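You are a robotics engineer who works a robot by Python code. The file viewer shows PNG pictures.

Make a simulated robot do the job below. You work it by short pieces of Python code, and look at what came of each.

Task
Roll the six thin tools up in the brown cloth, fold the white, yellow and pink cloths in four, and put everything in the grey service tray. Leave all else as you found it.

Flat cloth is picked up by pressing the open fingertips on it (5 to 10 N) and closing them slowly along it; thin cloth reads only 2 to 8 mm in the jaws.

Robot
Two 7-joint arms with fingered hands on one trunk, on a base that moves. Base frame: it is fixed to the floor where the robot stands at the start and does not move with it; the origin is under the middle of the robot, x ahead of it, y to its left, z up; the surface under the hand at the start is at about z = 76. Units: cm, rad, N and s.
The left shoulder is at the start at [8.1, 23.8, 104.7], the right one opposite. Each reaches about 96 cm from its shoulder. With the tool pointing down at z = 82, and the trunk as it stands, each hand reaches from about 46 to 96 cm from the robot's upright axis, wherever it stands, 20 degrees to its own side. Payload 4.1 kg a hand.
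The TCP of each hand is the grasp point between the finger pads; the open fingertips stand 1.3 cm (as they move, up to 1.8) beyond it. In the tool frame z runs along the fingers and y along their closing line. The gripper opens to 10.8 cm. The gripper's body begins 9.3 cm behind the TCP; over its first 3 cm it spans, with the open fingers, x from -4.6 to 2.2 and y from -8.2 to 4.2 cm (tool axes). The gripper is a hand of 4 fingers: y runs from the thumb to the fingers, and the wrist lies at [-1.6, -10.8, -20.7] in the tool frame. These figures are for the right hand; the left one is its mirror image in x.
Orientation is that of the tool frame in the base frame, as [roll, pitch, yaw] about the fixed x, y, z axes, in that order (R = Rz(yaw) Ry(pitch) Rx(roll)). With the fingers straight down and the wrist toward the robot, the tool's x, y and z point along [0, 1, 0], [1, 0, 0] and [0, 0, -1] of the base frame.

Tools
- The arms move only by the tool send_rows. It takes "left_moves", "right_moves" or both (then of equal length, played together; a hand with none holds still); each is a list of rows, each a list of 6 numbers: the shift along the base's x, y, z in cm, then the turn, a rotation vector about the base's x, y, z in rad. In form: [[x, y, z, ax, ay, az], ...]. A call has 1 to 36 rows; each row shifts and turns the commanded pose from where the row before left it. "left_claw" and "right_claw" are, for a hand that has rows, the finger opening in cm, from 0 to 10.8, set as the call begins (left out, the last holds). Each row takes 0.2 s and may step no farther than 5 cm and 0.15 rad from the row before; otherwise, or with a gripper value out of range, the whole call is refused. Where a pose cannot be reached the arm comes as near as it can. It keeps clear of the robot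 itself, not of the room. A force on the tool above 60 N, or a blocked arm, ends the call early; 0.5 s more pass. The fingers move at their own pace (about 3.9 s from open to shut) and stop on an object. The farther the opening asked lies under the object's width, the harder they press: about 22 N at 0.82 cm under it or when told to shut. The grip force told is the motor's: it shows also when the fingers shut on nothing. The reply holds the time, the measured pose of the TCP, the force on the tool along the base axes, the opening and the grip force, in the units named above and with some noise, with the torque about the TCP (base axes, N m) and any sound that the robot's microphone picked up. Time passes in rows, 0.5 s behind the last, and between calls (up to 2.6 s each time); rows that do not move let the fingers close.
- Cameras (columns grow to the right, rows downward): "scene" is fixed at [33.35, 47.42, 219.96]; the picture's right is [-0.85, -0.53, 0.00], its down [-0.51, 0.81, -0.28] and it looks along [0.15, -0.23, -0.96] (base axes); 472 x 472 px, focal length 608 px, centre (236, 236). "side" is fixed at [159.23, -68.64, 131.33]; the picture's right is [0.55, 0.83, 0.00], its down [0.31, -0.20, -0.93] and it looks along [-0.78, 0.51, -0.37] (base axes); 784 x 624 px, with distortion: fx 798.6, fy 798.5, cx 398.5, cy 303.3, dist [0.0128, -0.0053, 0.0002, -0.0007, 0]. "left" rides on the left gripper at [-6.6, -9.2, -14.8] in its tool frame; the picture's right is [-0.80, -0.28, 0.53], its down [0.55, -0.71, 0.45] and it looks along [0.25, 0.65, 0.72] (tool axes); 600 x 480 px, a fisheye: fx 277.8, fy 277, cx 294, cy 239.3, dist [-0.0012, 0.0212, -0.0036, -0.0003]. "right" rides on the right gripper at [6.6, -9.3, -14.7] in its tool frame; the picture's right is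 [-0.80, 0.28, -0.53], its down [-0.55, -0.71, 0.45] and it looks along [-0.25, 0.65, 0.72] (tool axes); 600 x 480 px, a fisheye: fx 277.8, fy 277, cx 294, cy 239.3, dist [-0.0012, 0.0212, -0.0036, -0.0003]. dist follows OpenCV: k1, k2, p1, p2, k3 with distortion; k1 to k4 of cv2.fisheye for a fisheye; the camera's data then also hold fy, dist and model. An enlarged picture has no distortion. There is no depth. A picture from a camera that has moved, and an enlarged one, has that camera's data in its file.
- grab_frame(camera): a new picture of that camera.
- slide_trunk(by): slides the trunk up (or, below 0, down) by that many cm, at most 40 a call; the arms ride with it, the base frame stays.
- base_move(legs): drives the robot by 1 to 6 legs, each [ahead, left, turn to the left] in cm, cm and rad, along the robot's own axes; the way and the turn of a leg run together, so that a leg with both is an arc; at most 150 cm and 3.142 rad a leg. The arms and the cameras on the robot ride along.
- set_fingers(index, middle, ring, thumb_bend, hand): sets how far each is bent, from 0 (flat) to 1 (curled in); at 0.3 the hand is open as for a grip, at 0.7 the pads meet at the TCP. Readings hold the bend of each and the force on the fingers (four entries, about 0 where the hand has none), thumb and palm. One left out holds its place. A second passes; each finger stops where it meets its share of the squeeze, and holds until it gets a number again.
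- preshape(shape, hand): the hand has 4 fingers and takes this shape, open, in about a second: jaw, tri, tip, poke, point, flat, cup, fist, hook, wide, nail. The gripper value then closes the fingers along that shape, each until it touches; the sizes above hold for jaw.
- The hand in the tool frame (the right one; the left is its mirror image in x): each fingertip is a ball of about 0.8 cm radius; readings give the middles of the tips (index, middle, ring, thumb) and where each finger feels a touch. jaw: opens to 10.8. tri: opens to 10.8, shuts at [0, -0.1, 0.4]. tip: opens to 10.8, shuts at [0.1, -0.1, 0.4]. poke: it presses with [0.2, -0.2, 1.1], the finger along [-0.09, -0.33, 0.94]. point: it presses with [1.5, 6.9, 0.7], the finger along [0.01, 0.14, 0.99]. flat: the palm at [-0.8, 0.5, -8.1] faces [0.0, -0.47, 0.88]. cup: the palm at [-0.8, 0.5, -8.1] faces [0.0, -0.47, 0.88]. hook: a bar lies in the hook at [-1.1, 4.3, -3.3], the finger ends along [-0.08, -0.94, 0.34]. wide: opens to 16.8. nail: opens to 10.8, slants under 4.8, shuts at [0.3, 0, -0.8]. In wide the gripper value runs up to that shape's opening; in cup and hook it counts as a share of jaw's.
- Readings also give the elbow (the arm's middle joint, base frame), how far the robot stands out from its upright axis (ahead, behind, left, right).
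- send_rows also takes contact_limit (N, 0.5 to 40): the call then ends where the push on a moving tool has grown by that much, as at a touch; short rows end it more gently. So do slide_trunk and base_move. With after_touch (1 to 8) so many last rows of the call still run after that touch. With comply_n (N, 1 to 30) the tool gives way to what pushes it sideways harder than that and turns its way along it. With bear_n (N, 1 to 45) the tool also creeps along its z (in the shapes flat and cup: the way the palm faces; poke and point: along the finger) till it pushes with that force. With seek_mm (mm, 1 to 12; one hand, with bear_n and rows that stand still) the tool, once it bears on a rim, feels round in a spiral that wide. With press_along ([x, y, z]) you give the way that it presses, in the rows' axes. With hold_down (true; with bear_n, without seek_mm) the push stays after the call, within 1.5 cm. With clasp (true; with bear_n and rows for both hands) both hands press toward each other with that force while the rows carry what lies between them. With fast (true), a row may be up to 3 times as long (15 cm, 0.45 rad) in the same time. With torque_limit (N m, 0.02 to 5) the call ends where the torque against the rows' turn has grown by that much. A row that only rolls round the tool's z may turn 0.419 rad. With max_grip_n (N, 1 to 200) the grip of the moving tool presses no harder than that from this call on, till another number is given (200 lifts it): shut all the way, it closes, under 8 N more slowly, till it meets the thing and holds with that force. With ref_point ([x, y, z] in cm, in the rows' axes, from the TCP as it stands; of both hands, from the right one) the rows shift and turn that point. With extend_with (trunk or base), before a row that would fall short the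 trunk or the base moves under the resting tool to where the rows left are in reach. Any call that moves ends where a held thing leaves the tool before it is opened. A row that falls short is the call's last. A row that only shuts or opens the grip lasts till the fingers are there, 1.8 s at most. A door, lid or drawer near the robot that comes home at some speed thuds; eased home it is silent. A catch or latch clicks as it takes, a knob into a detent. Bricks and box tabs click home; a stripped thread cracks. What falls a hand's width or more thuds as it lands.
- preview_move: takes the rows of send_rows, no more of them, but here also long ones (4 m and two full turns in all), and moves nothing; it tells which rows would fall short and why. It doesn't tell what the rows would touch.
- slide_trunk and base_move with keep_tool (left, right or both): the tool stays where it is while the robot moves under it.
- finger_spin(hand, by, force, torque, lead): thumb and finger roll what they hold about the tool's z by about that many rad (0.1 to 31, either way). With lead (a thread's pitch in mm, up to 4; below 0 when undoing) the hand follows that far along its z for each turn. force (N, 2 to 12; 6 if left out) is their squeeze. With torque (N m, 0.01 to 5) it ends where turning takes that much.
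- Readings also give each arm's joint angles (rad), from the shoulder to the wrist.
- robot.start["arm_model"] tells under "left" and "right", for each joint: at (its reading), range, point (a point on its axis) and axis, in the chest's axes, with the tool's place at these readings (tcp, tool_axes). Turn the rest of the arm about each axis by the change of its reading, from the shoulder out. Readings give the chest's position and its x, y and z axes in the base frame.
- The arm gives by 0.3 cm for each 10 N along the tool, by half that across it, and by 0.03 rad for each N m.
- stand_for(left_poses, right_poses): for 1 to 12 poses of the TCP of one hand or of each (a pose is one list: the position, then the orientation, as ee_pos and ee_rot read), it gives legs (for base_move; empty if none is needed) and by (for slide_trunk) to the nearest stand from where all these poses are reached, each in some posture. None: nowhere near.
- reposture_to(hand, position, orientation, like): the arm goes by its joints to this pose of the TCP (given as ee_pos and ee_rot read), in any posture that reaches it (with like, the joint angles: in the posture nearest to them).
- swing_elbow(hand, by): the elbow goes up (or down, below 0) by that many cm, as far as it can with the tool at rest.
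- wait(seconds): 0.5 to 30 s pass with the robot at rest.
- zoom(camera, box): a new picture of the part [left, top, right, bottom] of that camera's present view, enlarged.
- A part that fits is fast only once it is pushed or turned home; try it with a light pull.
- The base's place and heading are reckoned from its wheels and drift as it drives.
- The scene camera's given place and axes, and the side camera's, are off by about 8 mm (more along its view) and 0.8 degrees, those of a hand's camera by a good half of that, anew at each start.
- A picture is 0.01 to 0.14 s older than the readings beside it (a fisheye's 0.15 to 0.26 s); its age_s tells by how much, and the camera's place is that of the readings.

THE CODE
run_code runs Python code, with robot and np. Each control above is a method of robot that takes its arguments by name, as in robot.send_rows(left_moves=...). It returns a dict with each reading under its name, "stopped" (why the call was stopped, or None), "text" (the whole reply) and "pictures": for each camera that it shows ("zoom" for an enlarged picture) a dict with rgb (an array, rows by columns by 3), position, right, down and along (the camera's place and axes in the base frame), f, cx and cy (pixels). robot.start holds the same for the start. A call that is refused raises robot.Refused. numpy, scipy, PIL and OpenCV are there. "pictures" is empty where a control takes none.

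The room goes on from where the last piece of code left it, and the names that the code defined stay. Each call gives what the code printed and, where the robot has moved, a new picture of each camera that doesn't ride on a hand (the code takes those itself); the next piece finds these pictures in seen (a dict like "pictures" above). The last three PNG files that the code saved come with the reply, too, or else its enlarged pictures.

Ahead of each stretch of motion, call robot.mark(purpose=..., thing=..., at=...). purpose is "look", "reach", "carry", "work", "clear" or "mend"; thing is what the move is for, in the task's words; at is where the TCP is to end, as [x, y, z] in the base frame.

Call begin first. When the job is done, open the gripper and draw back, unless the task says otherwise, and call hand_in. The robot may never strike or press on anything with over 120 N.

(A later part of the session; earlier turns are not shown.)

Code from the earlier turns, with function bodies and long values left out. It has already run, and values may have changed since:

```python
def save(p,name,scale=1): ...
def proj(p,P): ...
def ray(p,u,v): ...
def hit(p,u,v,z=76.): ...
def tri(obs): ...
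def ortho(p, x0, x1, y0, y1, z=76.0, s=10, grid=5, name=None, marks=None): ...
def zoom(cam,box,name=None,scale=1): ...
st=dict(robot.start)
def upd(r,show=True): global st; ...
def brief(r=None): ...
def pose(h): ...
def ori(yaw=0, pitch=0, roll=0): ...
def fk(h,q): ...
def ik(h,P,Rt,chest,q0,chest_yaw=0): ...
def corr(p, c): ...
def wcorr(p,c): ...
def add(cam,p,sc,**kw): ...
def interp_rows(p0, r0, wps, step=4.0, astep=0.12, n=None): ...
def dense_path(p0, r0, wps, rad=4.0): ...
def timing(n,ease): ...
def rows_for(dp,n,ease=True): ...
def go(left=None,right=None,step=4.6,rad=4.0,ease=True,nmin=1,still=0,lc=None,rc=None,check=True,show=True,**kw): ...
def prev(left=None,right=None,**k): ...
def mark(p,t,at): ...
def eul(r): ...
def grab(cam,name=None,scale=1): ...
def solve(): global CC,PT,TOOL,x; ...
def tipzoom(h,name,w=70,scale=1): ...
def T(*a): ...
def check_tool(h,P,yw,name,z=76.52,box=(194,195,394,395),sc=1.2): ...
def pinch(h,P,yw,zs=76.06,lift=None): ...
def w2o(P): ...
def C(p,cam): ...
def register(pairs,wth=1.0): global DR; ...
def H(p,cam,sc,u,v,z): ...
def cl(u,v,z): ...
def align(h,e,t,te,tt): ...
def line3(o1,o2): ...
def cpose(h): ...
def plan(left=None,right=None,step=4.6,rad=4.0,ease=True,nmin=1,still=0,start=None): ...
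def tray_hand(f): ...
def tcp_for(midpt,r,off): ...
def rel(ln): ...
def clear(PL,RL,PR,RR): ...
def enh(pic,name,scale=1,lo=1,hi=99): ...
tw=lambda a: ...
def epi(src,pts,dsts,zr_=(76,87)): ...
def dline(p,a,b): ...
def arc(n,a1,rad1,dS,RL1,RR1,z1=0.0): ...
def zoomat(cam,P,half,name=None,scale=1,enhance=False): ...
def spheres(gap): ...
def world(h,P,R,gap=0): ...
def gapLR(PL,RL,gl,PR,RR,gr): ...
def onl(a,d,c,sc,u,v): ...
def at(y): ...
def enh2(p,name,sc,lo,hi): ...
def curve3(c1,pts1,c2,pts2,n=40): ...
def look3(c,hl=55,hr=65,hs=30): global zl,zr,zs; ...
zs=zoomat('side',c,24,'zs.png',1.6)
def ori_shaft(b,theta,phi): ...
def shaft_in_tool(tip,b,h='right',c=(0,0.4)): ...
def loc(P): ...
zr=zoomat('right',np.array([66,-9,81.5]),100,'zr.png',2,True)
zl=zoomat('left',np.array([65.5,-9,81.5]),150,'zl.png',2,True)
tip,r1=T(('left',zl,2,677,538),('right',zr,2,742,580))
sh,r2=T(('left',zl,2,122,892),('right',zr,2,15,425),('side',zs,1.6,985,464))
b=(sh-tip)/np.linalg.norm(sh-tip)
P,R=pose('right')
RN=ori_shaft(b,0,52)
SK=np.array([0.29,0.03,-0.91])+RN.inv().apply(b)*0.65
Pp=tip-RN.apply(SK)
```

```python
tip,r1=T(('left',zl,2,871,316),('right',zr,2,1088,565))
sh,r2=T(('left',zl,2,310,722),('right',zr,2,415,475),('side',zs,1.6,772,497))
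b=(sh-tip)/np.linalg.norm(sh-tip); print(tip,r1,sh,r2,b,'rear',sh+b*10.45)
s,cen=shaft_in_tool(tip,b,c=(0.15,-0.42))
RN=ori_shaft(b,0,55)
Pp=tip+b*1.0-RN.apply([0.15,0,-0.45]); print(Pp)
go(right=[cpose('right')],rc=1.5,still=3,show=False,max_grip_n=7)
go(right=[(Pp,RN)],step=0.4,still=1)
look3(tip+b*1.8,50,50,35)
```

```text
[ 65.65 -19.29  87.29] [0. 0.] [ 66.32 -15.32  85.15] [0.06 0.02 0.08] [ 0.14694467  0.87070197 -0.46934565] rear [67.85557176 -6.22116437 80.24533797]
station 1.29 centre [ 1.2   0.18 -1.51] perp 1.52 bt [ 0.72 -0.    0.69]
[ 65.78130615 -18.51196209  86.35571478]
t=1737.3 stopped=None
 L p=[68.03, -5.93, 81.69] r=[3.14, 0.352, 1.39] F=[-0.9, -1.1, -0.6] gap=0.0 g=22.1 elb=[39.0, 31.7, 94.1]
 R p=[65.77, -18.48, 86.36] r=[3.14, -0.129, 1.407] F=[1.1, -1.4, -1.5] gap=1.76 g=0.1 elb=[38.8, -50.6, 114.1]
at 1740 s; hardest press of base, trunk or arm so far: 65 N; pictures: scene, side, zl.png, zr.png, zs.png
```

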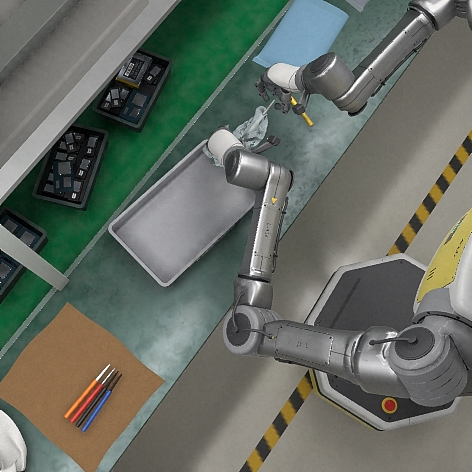

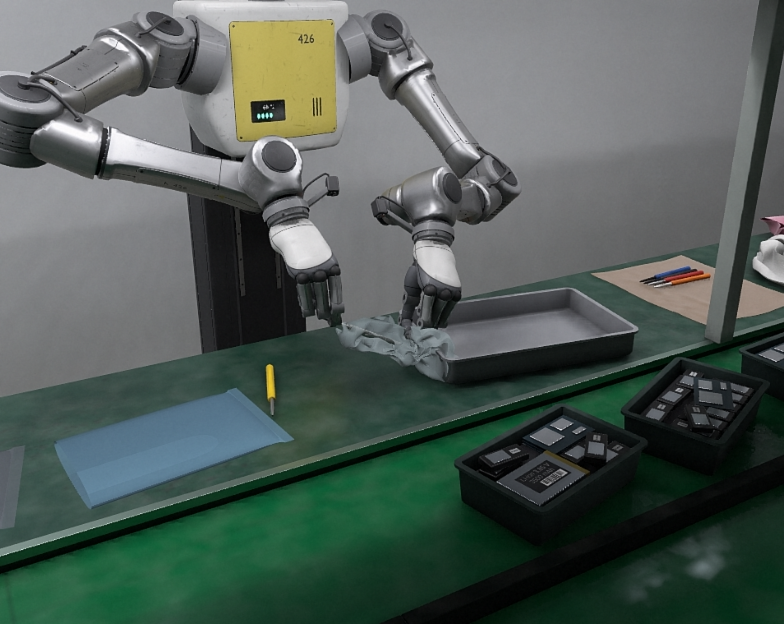

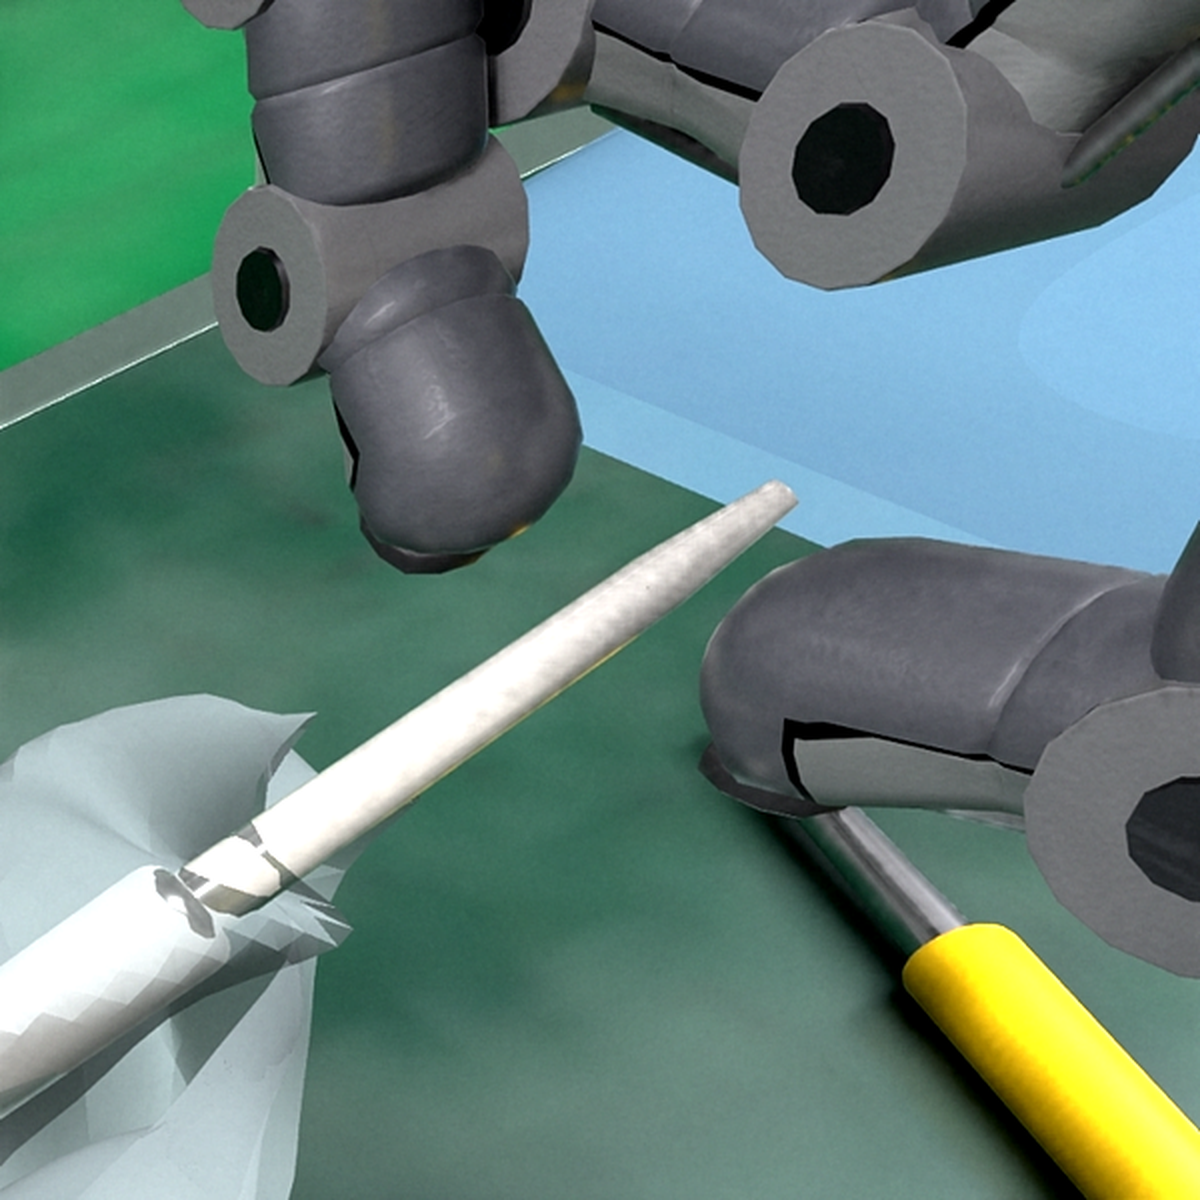

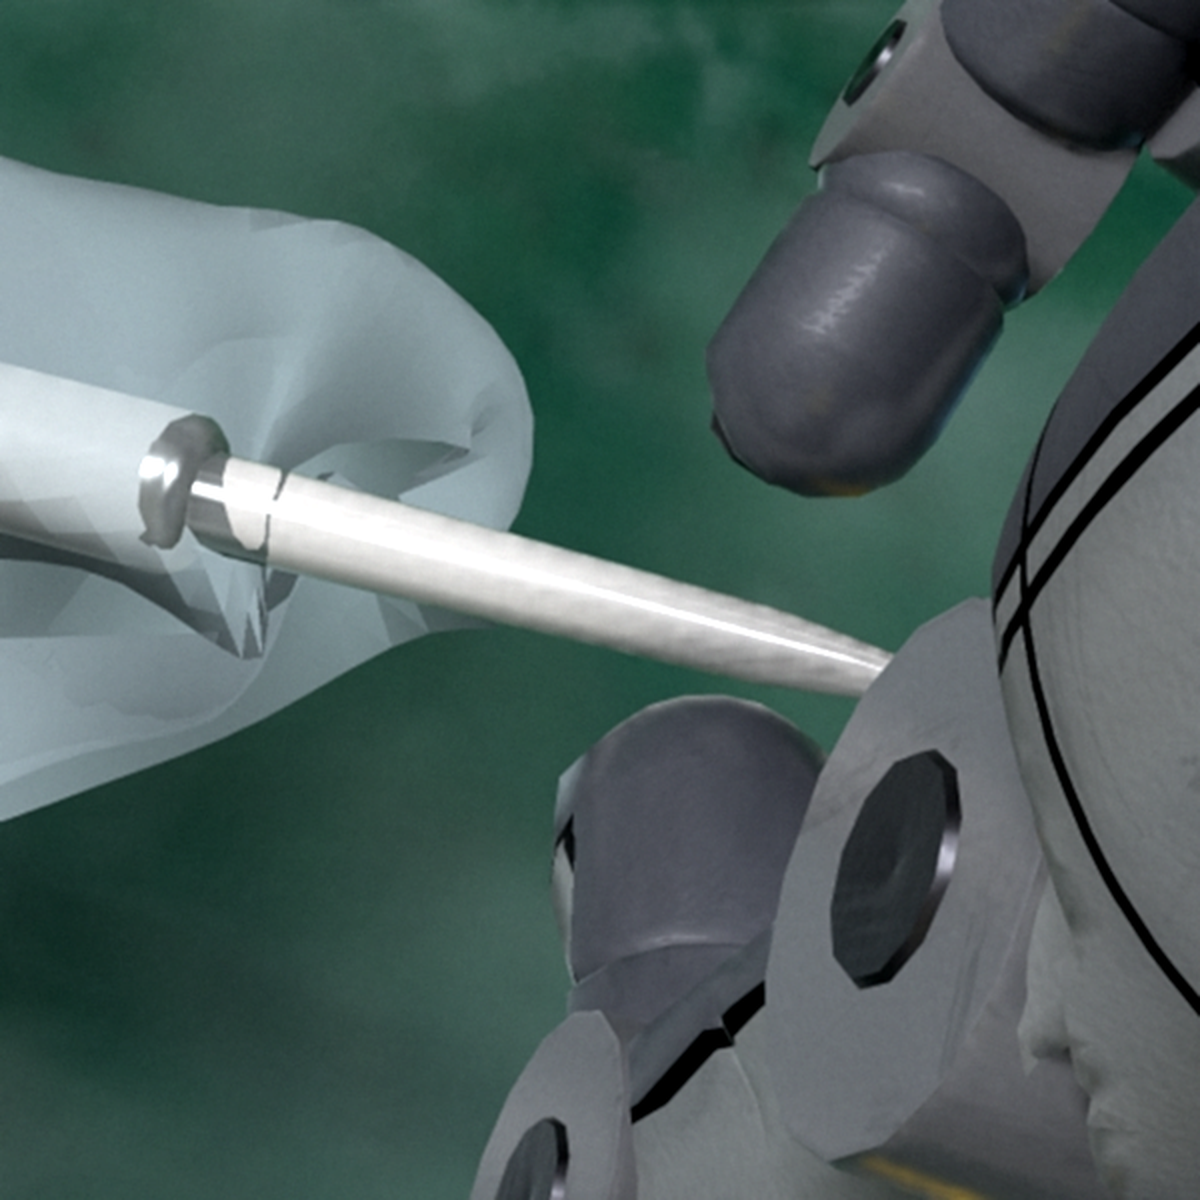

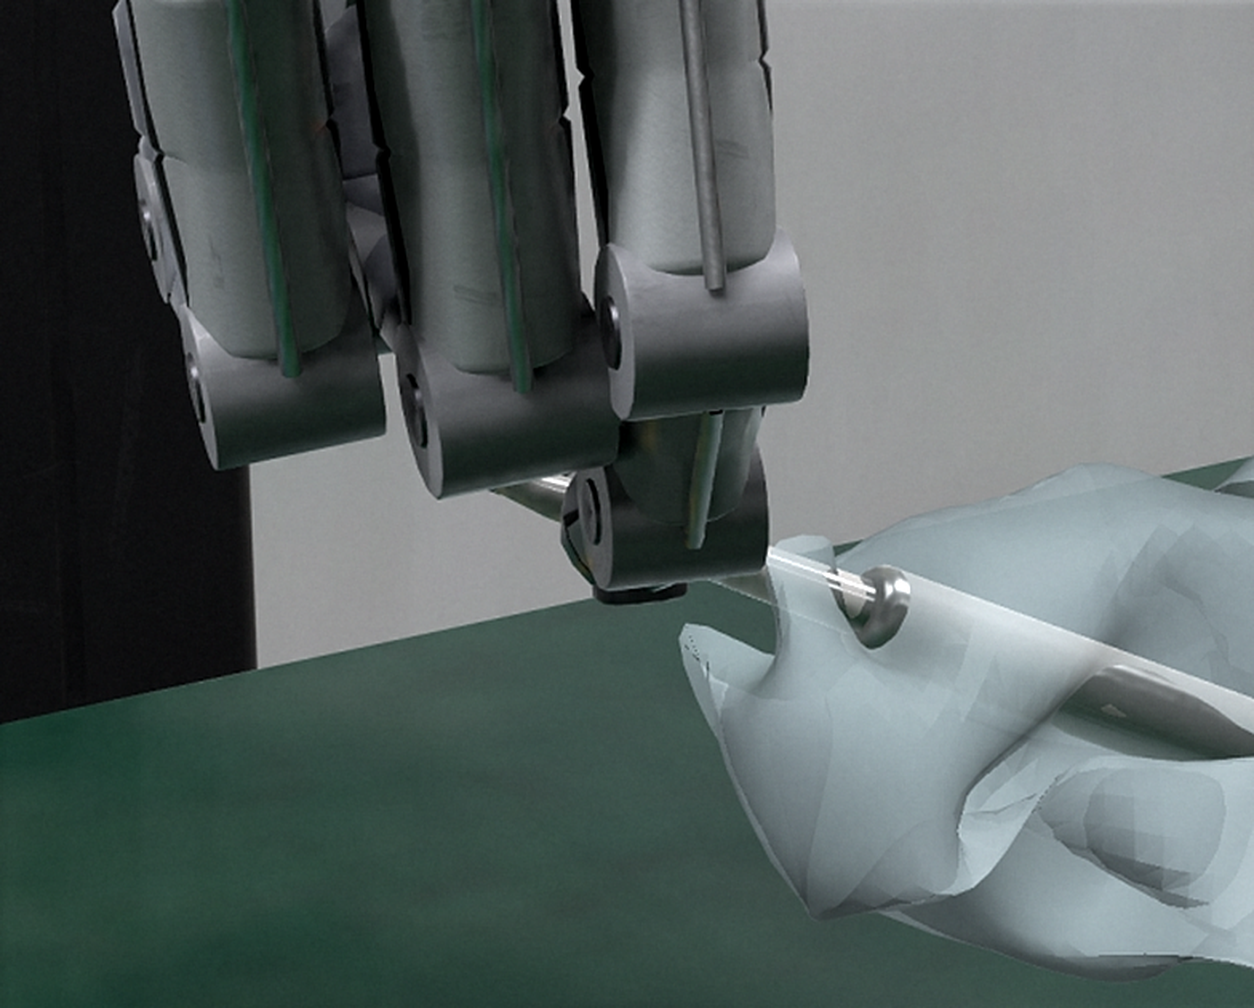

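```python
sh,r2=T(('side',zs,1.6,872,603),('left',zl,2,195,897),('right',zr,2,200,492)); print(sh,r2)
a,d=line3(('left',zl,2,(270,858),(788,492)),('side',zs,1.6,(872,603),(540,493)))
b=d*np.sign(d[1]); print(b,np.degrees(np.arcsin(b[2])))
tip=np.array(onl(sh,b,C(zl,'left'),2,788,492)).reshape(-1)[:3]; print(tip,np.linalg.norm(sh-tip))
s,cen=shaft_in_tool(tip,b,c=(0.15,-0.45))
Pp=tip+b*1.0-RN.apply([0.15,0,-0.47]); print(Pp-cpose('right')[0])
if np.linalg.norm(Pp-cpose('right')[0])<0.7:
    go(right=[(Pp,RN)],step=0.4,show=False)
    go(right=[cpose('right')],rc=0,still=9,max_grip_n=7)
    print(st['right_finger forces'],st['right_fingertips'],st['right_touch'])
    look3(tip+b*1.8,50,50,35)
```

```text
[ 66.31 -15.43  85.13] [0.12 0.12 0.06]
plane angle 74.0
[ 0.14131133  0.87934943 -0.45472596] -27.047303205025774
[ 65.64018428 -19.59811627  87.28540104] 4.740000000000004
station 1.29 centre [ 0.07  0.05 -0.33] perp -0.14 bt [ 0.82 -0.    0.57]
[-0.00373682 -0.32902472 -0.01411507]
t=1746.6 stopped=None
 L p=[68.03, -5.93, 81.69] r=[3.14, 0.352, 1.39] F=[-1.0, -1.2, -0.4] gap=0.0 g=22.5 elb=[39.0, 31.7, 94.1]
 R p=[65.74, -18.82, 86.33] r=[-3.142, -0.119, 1.407] F=[1.1, -0.4, -0.5] gap=0.0 g=7.5 elb=[38.8, -50.6, 114.2]
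[0.0, 0.0, 0.1, 0.0, 0.0, 0.0] [[0.38, 0.51, -0.68], [-0.86, -0.15, -6.36], [-2.65, -0.52, -7.11], [0.31, -0.57, -0.89]] [[0.34, 0.34, -0.18], None, None, [0.17, 0.05, -0.23]]
at 1749 s; hardest press of base, trunk or arm so far: 65 N; pictures: scene, side, zl.png, zr.png, zs.png
```

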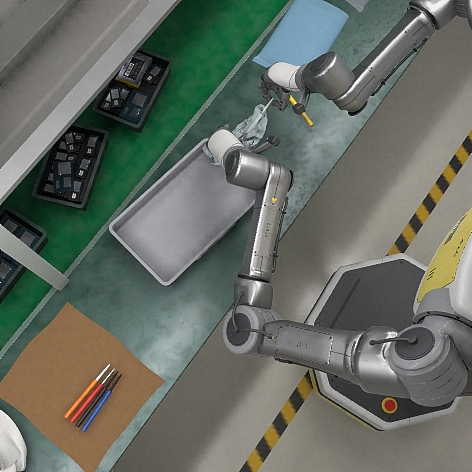

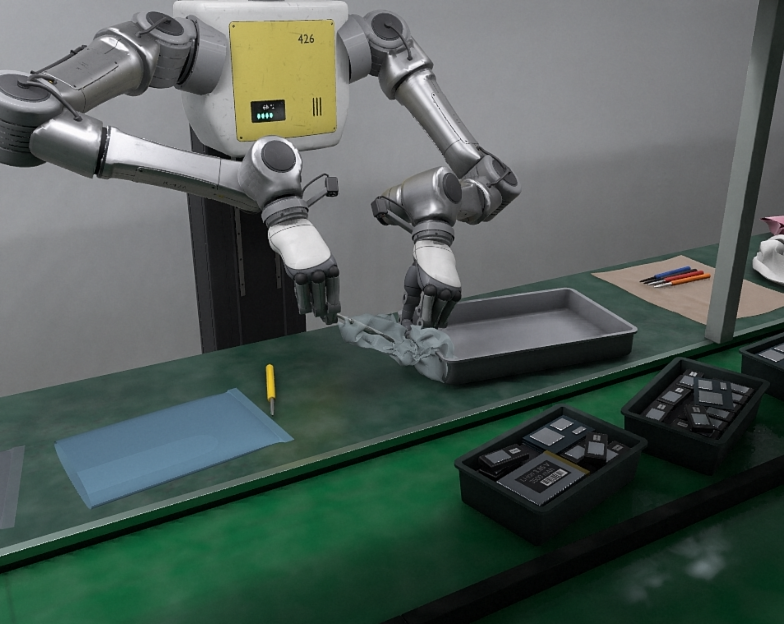

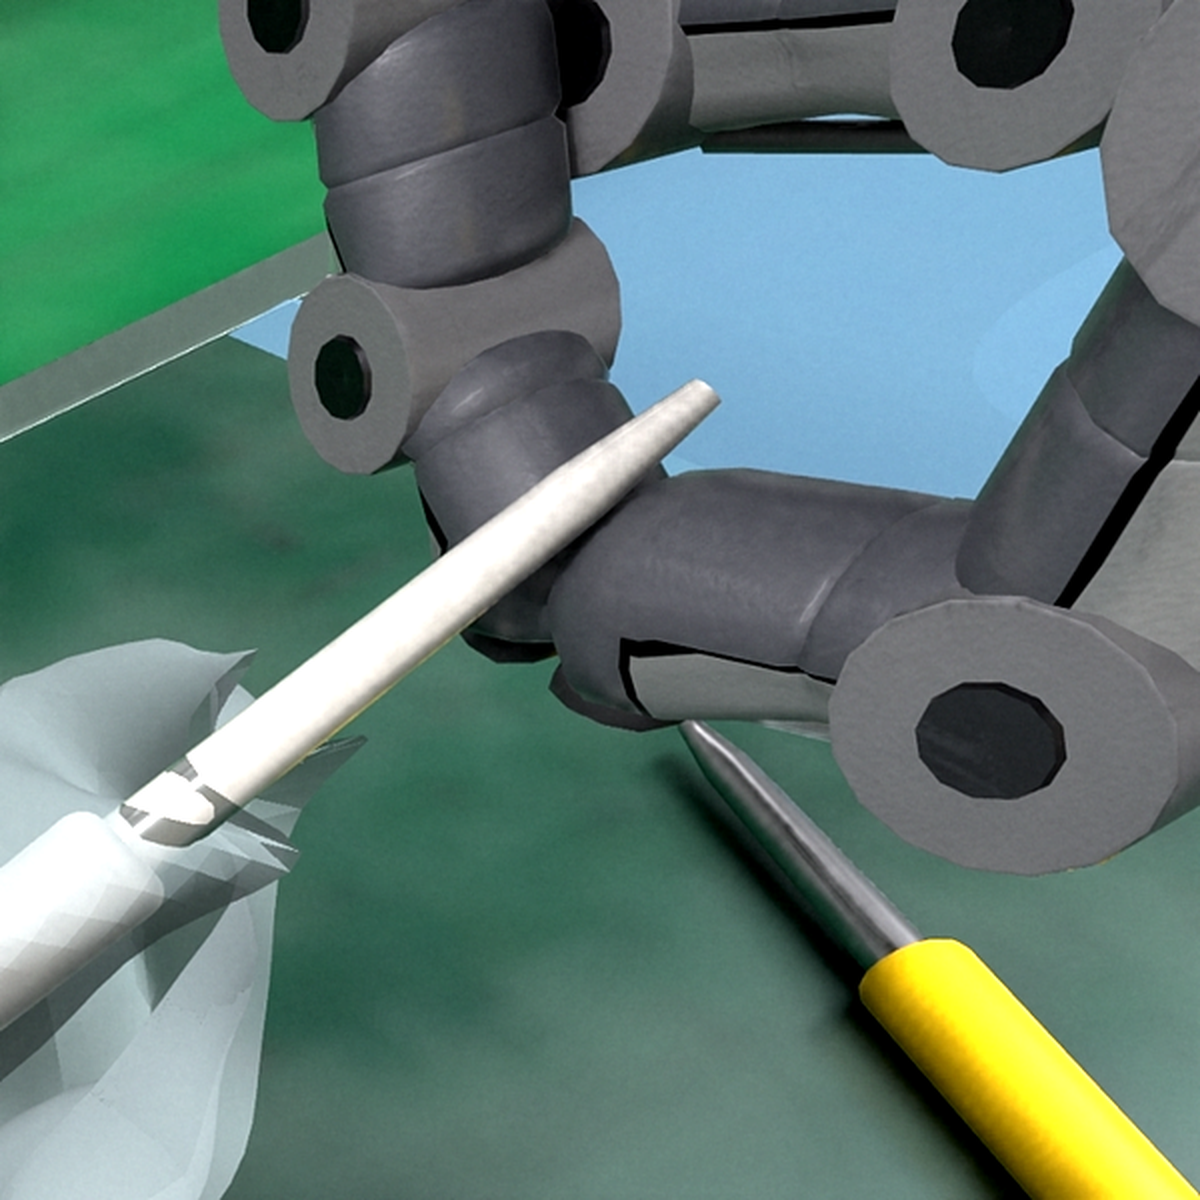

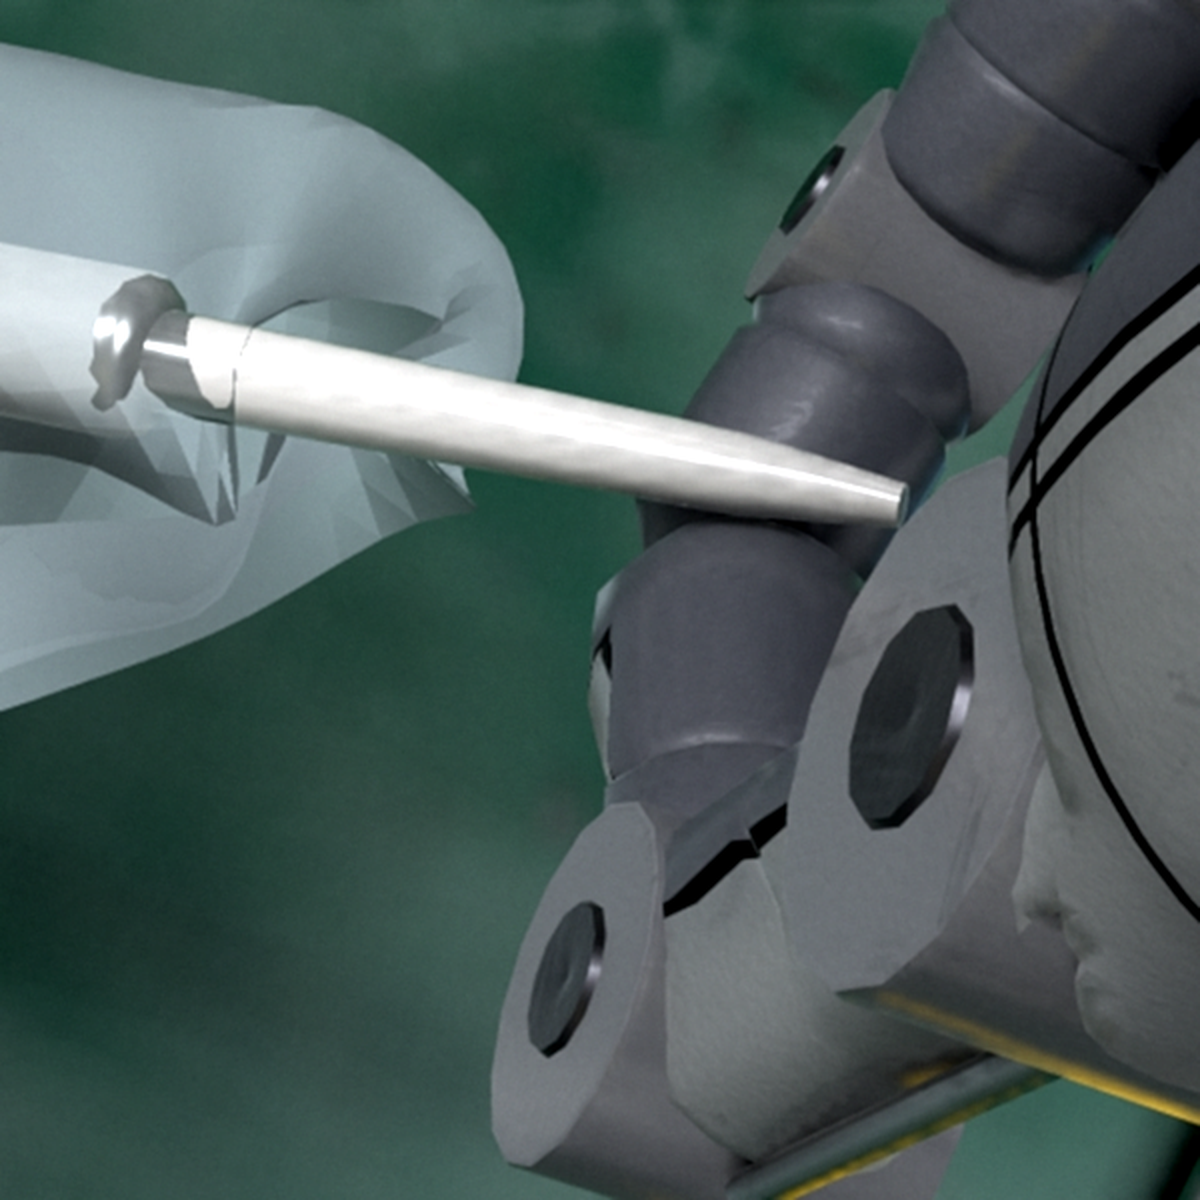

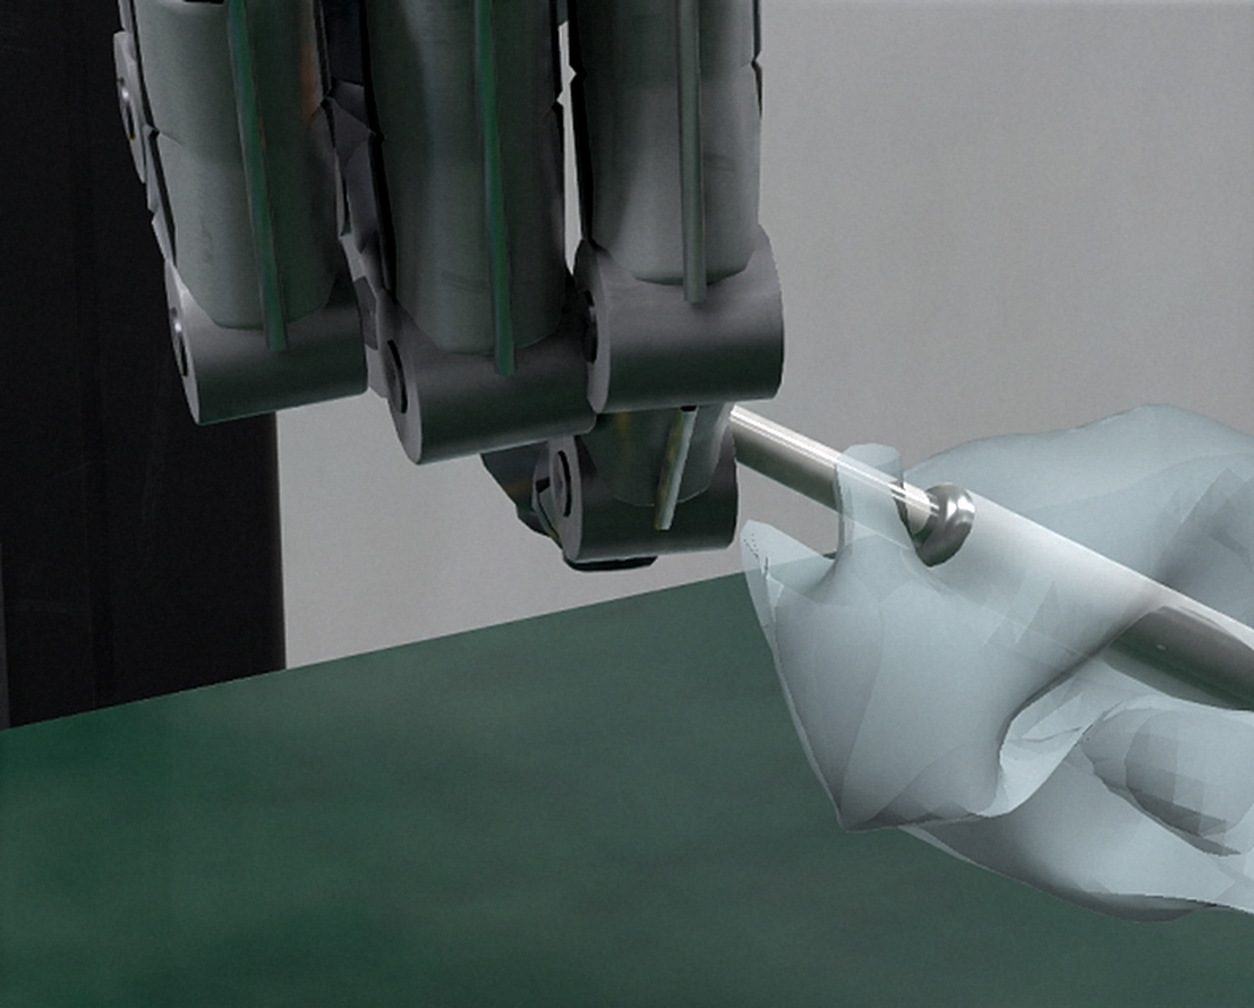

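```python
tip,r1=T(('left',zl,2,708,390),('right',zr,2,902,503))
sh,r2=T(('left',zl,2,130,850),('right',zr,2,160,350),('side',zs,1.6,938,522))
b=(sh-tip)/np.linalg.norm(sh-tip); print(tip,r1,sh,r2,b,'rear',sh+b*10.45)
RN=ori(-9,0,8)
Pp=tip+b*1.2-RN.apply([0.25,0,-0.2]); print(Pp)
go(right=[cpose('right')],rc=1.5,still=3,show=False)
go(right=[(Pp+[0,-0.5,1.5],RN)],step=0.7,show=False)
go(right=[cpose('right')],rc=0.4,still=5)
print(st['right_fingertips'])
look3(tip+b*1.8,60,50,35)
```

```text
[ 65.75 -18.81  88.55] [0.02 0.02] [ 66.51 -15.1   85.99] [0.09 0.02 0.11] [ 0.16626058  0.81161414 -0.56003563] rear [68.24742304 -6.61863225 80.13762764]
[ 65.91513897 -18.05309016  87.64511035]
t=1757.5 stopped=None
 L p=[68.03, -5.93, 81.69] r=[3.14, 0.352, 1.39] F=[-0.8, -0.6, -0.9] gap=0.0 g=21.7 elb=[39.0, 31.7, 94.1]
 R p=[65.96, -18.56, 89.15] r=[-3.135, -0.138, 1.406] F=[1.9, -1.4, -1.8] gap=0.69 g=0.1 elb=[38.9, -50.9, 116.2]
[[0.27, 1.25, -0.65], [-1.02, -0.53, -5.16], [-2.71, -0.83, -5.97], [0.26, -1.15, -0.89]]
at 1760 s; hardest press of base, trunk or arm so far: 65 N; pictures: scene, side, zl.png, zr.png, zs.png
```

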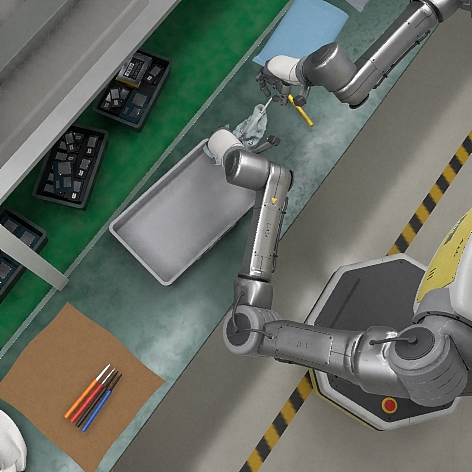

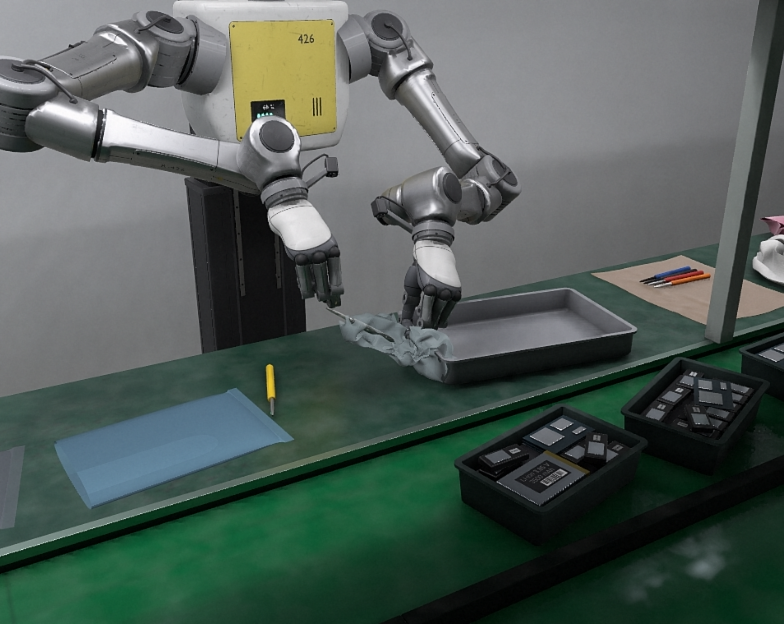

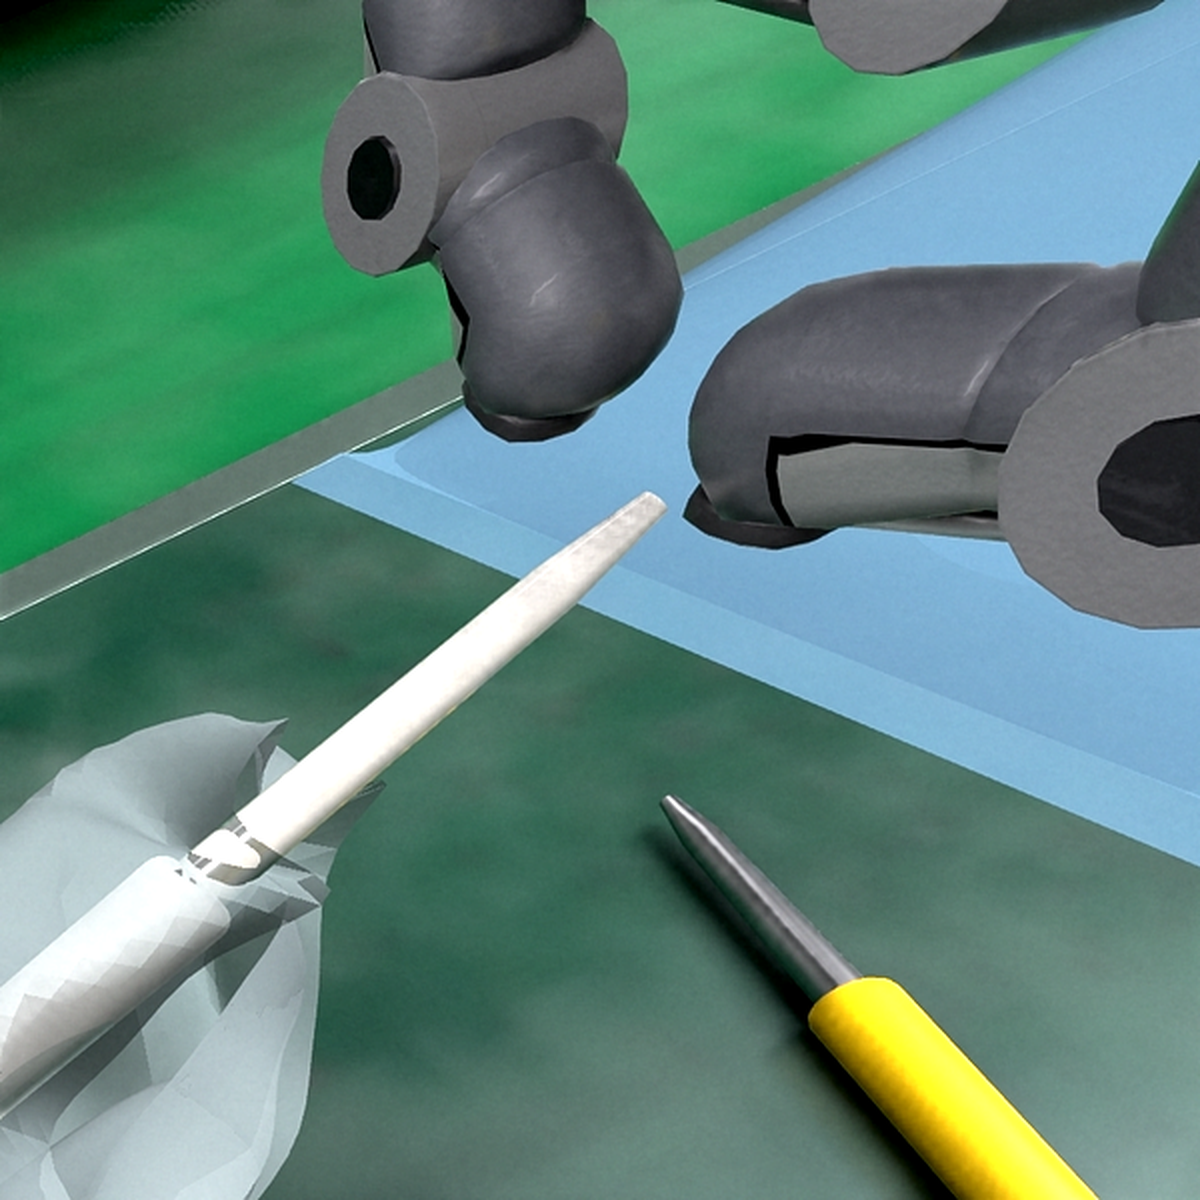

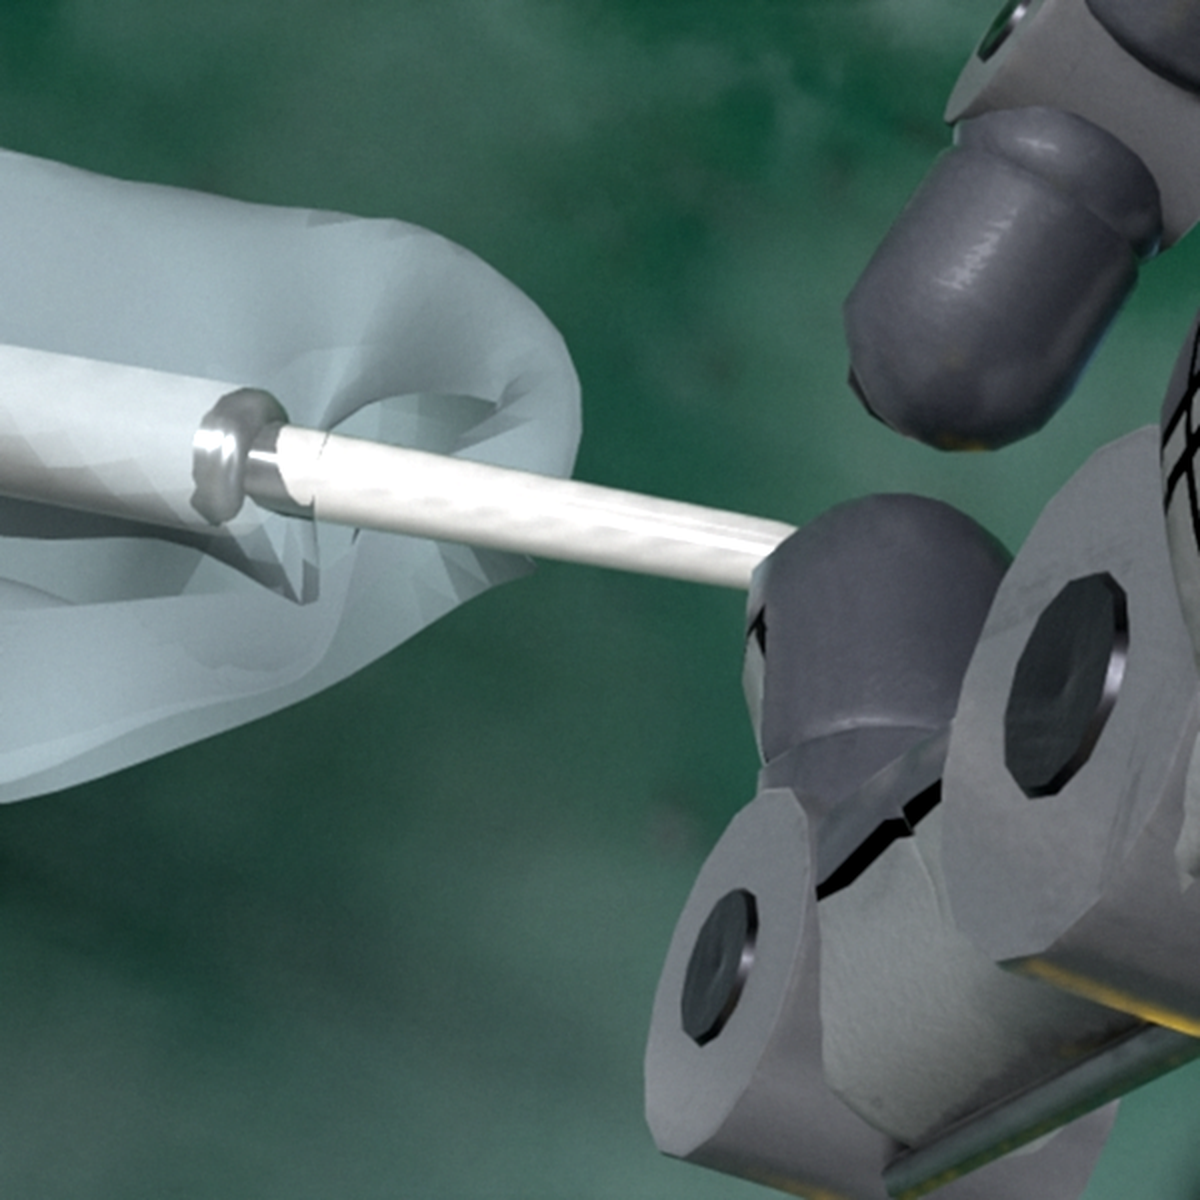

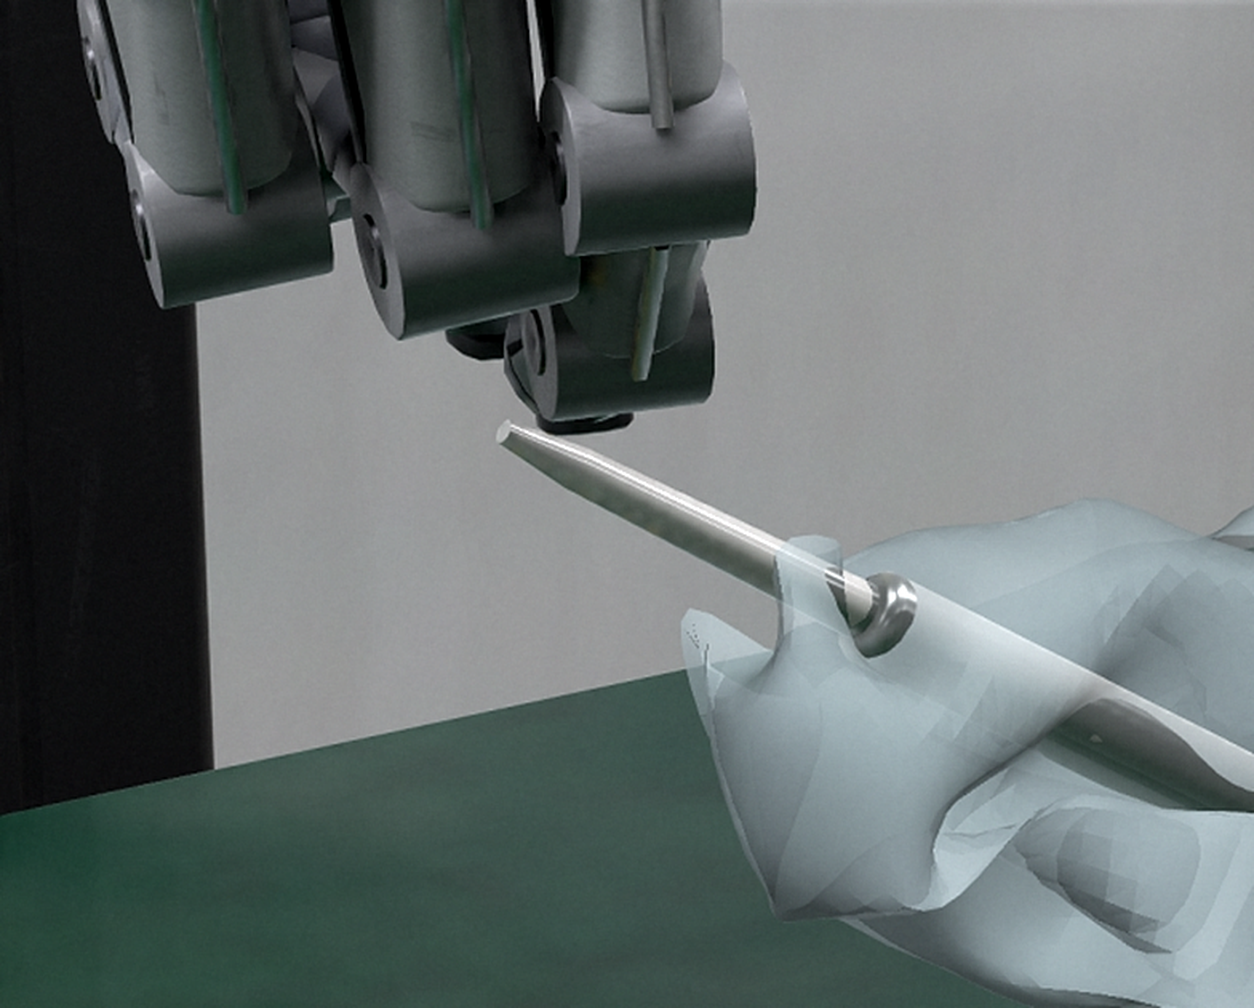

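```python
tip,r1=T(('left',zl,2,655,503),('side',zs,1.6,505,433))
sh,r2=T(('left',zl,2,197,888),('right',zr,2,258,460),('side',zs,1.6,880,613))
b=(sh-tip)/np.linalg.norm(sh-tip); rear=sh+b*10.45; print(tip,r1,sh,r2,b,'rear',rear)
e=np.cross(b,[0,0,1.]); e/=np.linalg.norm(e); u=np.cross(e,b)
go(right=[(tip+b*1.3+u*1.0-RN.apply([0.25,0.05,-0.3]),RN)],rc=0.08,step=0.6,still=3)
print(st['right_fingertips'])
look3(tip+b*1.8,60,50,35)
```

```text
[ 66.06 -18.76  88.66] [0.03 0.03] [ 66.66 -15.06  86.13] [0.09 0.05 0.14] [ 0.13267682  0.81817369 -0.5594539 ] rear [68.04647272 -6.51008491 80.28370671]
t=1764.6 stopped=None
 L p=[68.03, -5.93, 81.7] r=[3.14, 0.352, 1.39] F=[-0.7, -0.7, -0.5] gap=0.0 g=21.8 elb=[39.0, 31.7, 94.1]
 R p=[66.18, -17.32, 88.43] r=[3.138, -0.14, 1.416] F=[1.9, -2.2, -1.0] gap=0.0 g=2.8 elb=[39.6, -50.1, 115.2]
[[0.3, 0.87, -0.75], [-0.95, -0.36, -5.78], [-2.69, -0.62, -6.58], [0.33, -0.49, -0.89]]
at 1767 s; hardest press of base, trunk or arm so far: 65 N; pictures: scene, side, zl.png, zr.png, zs.png
```

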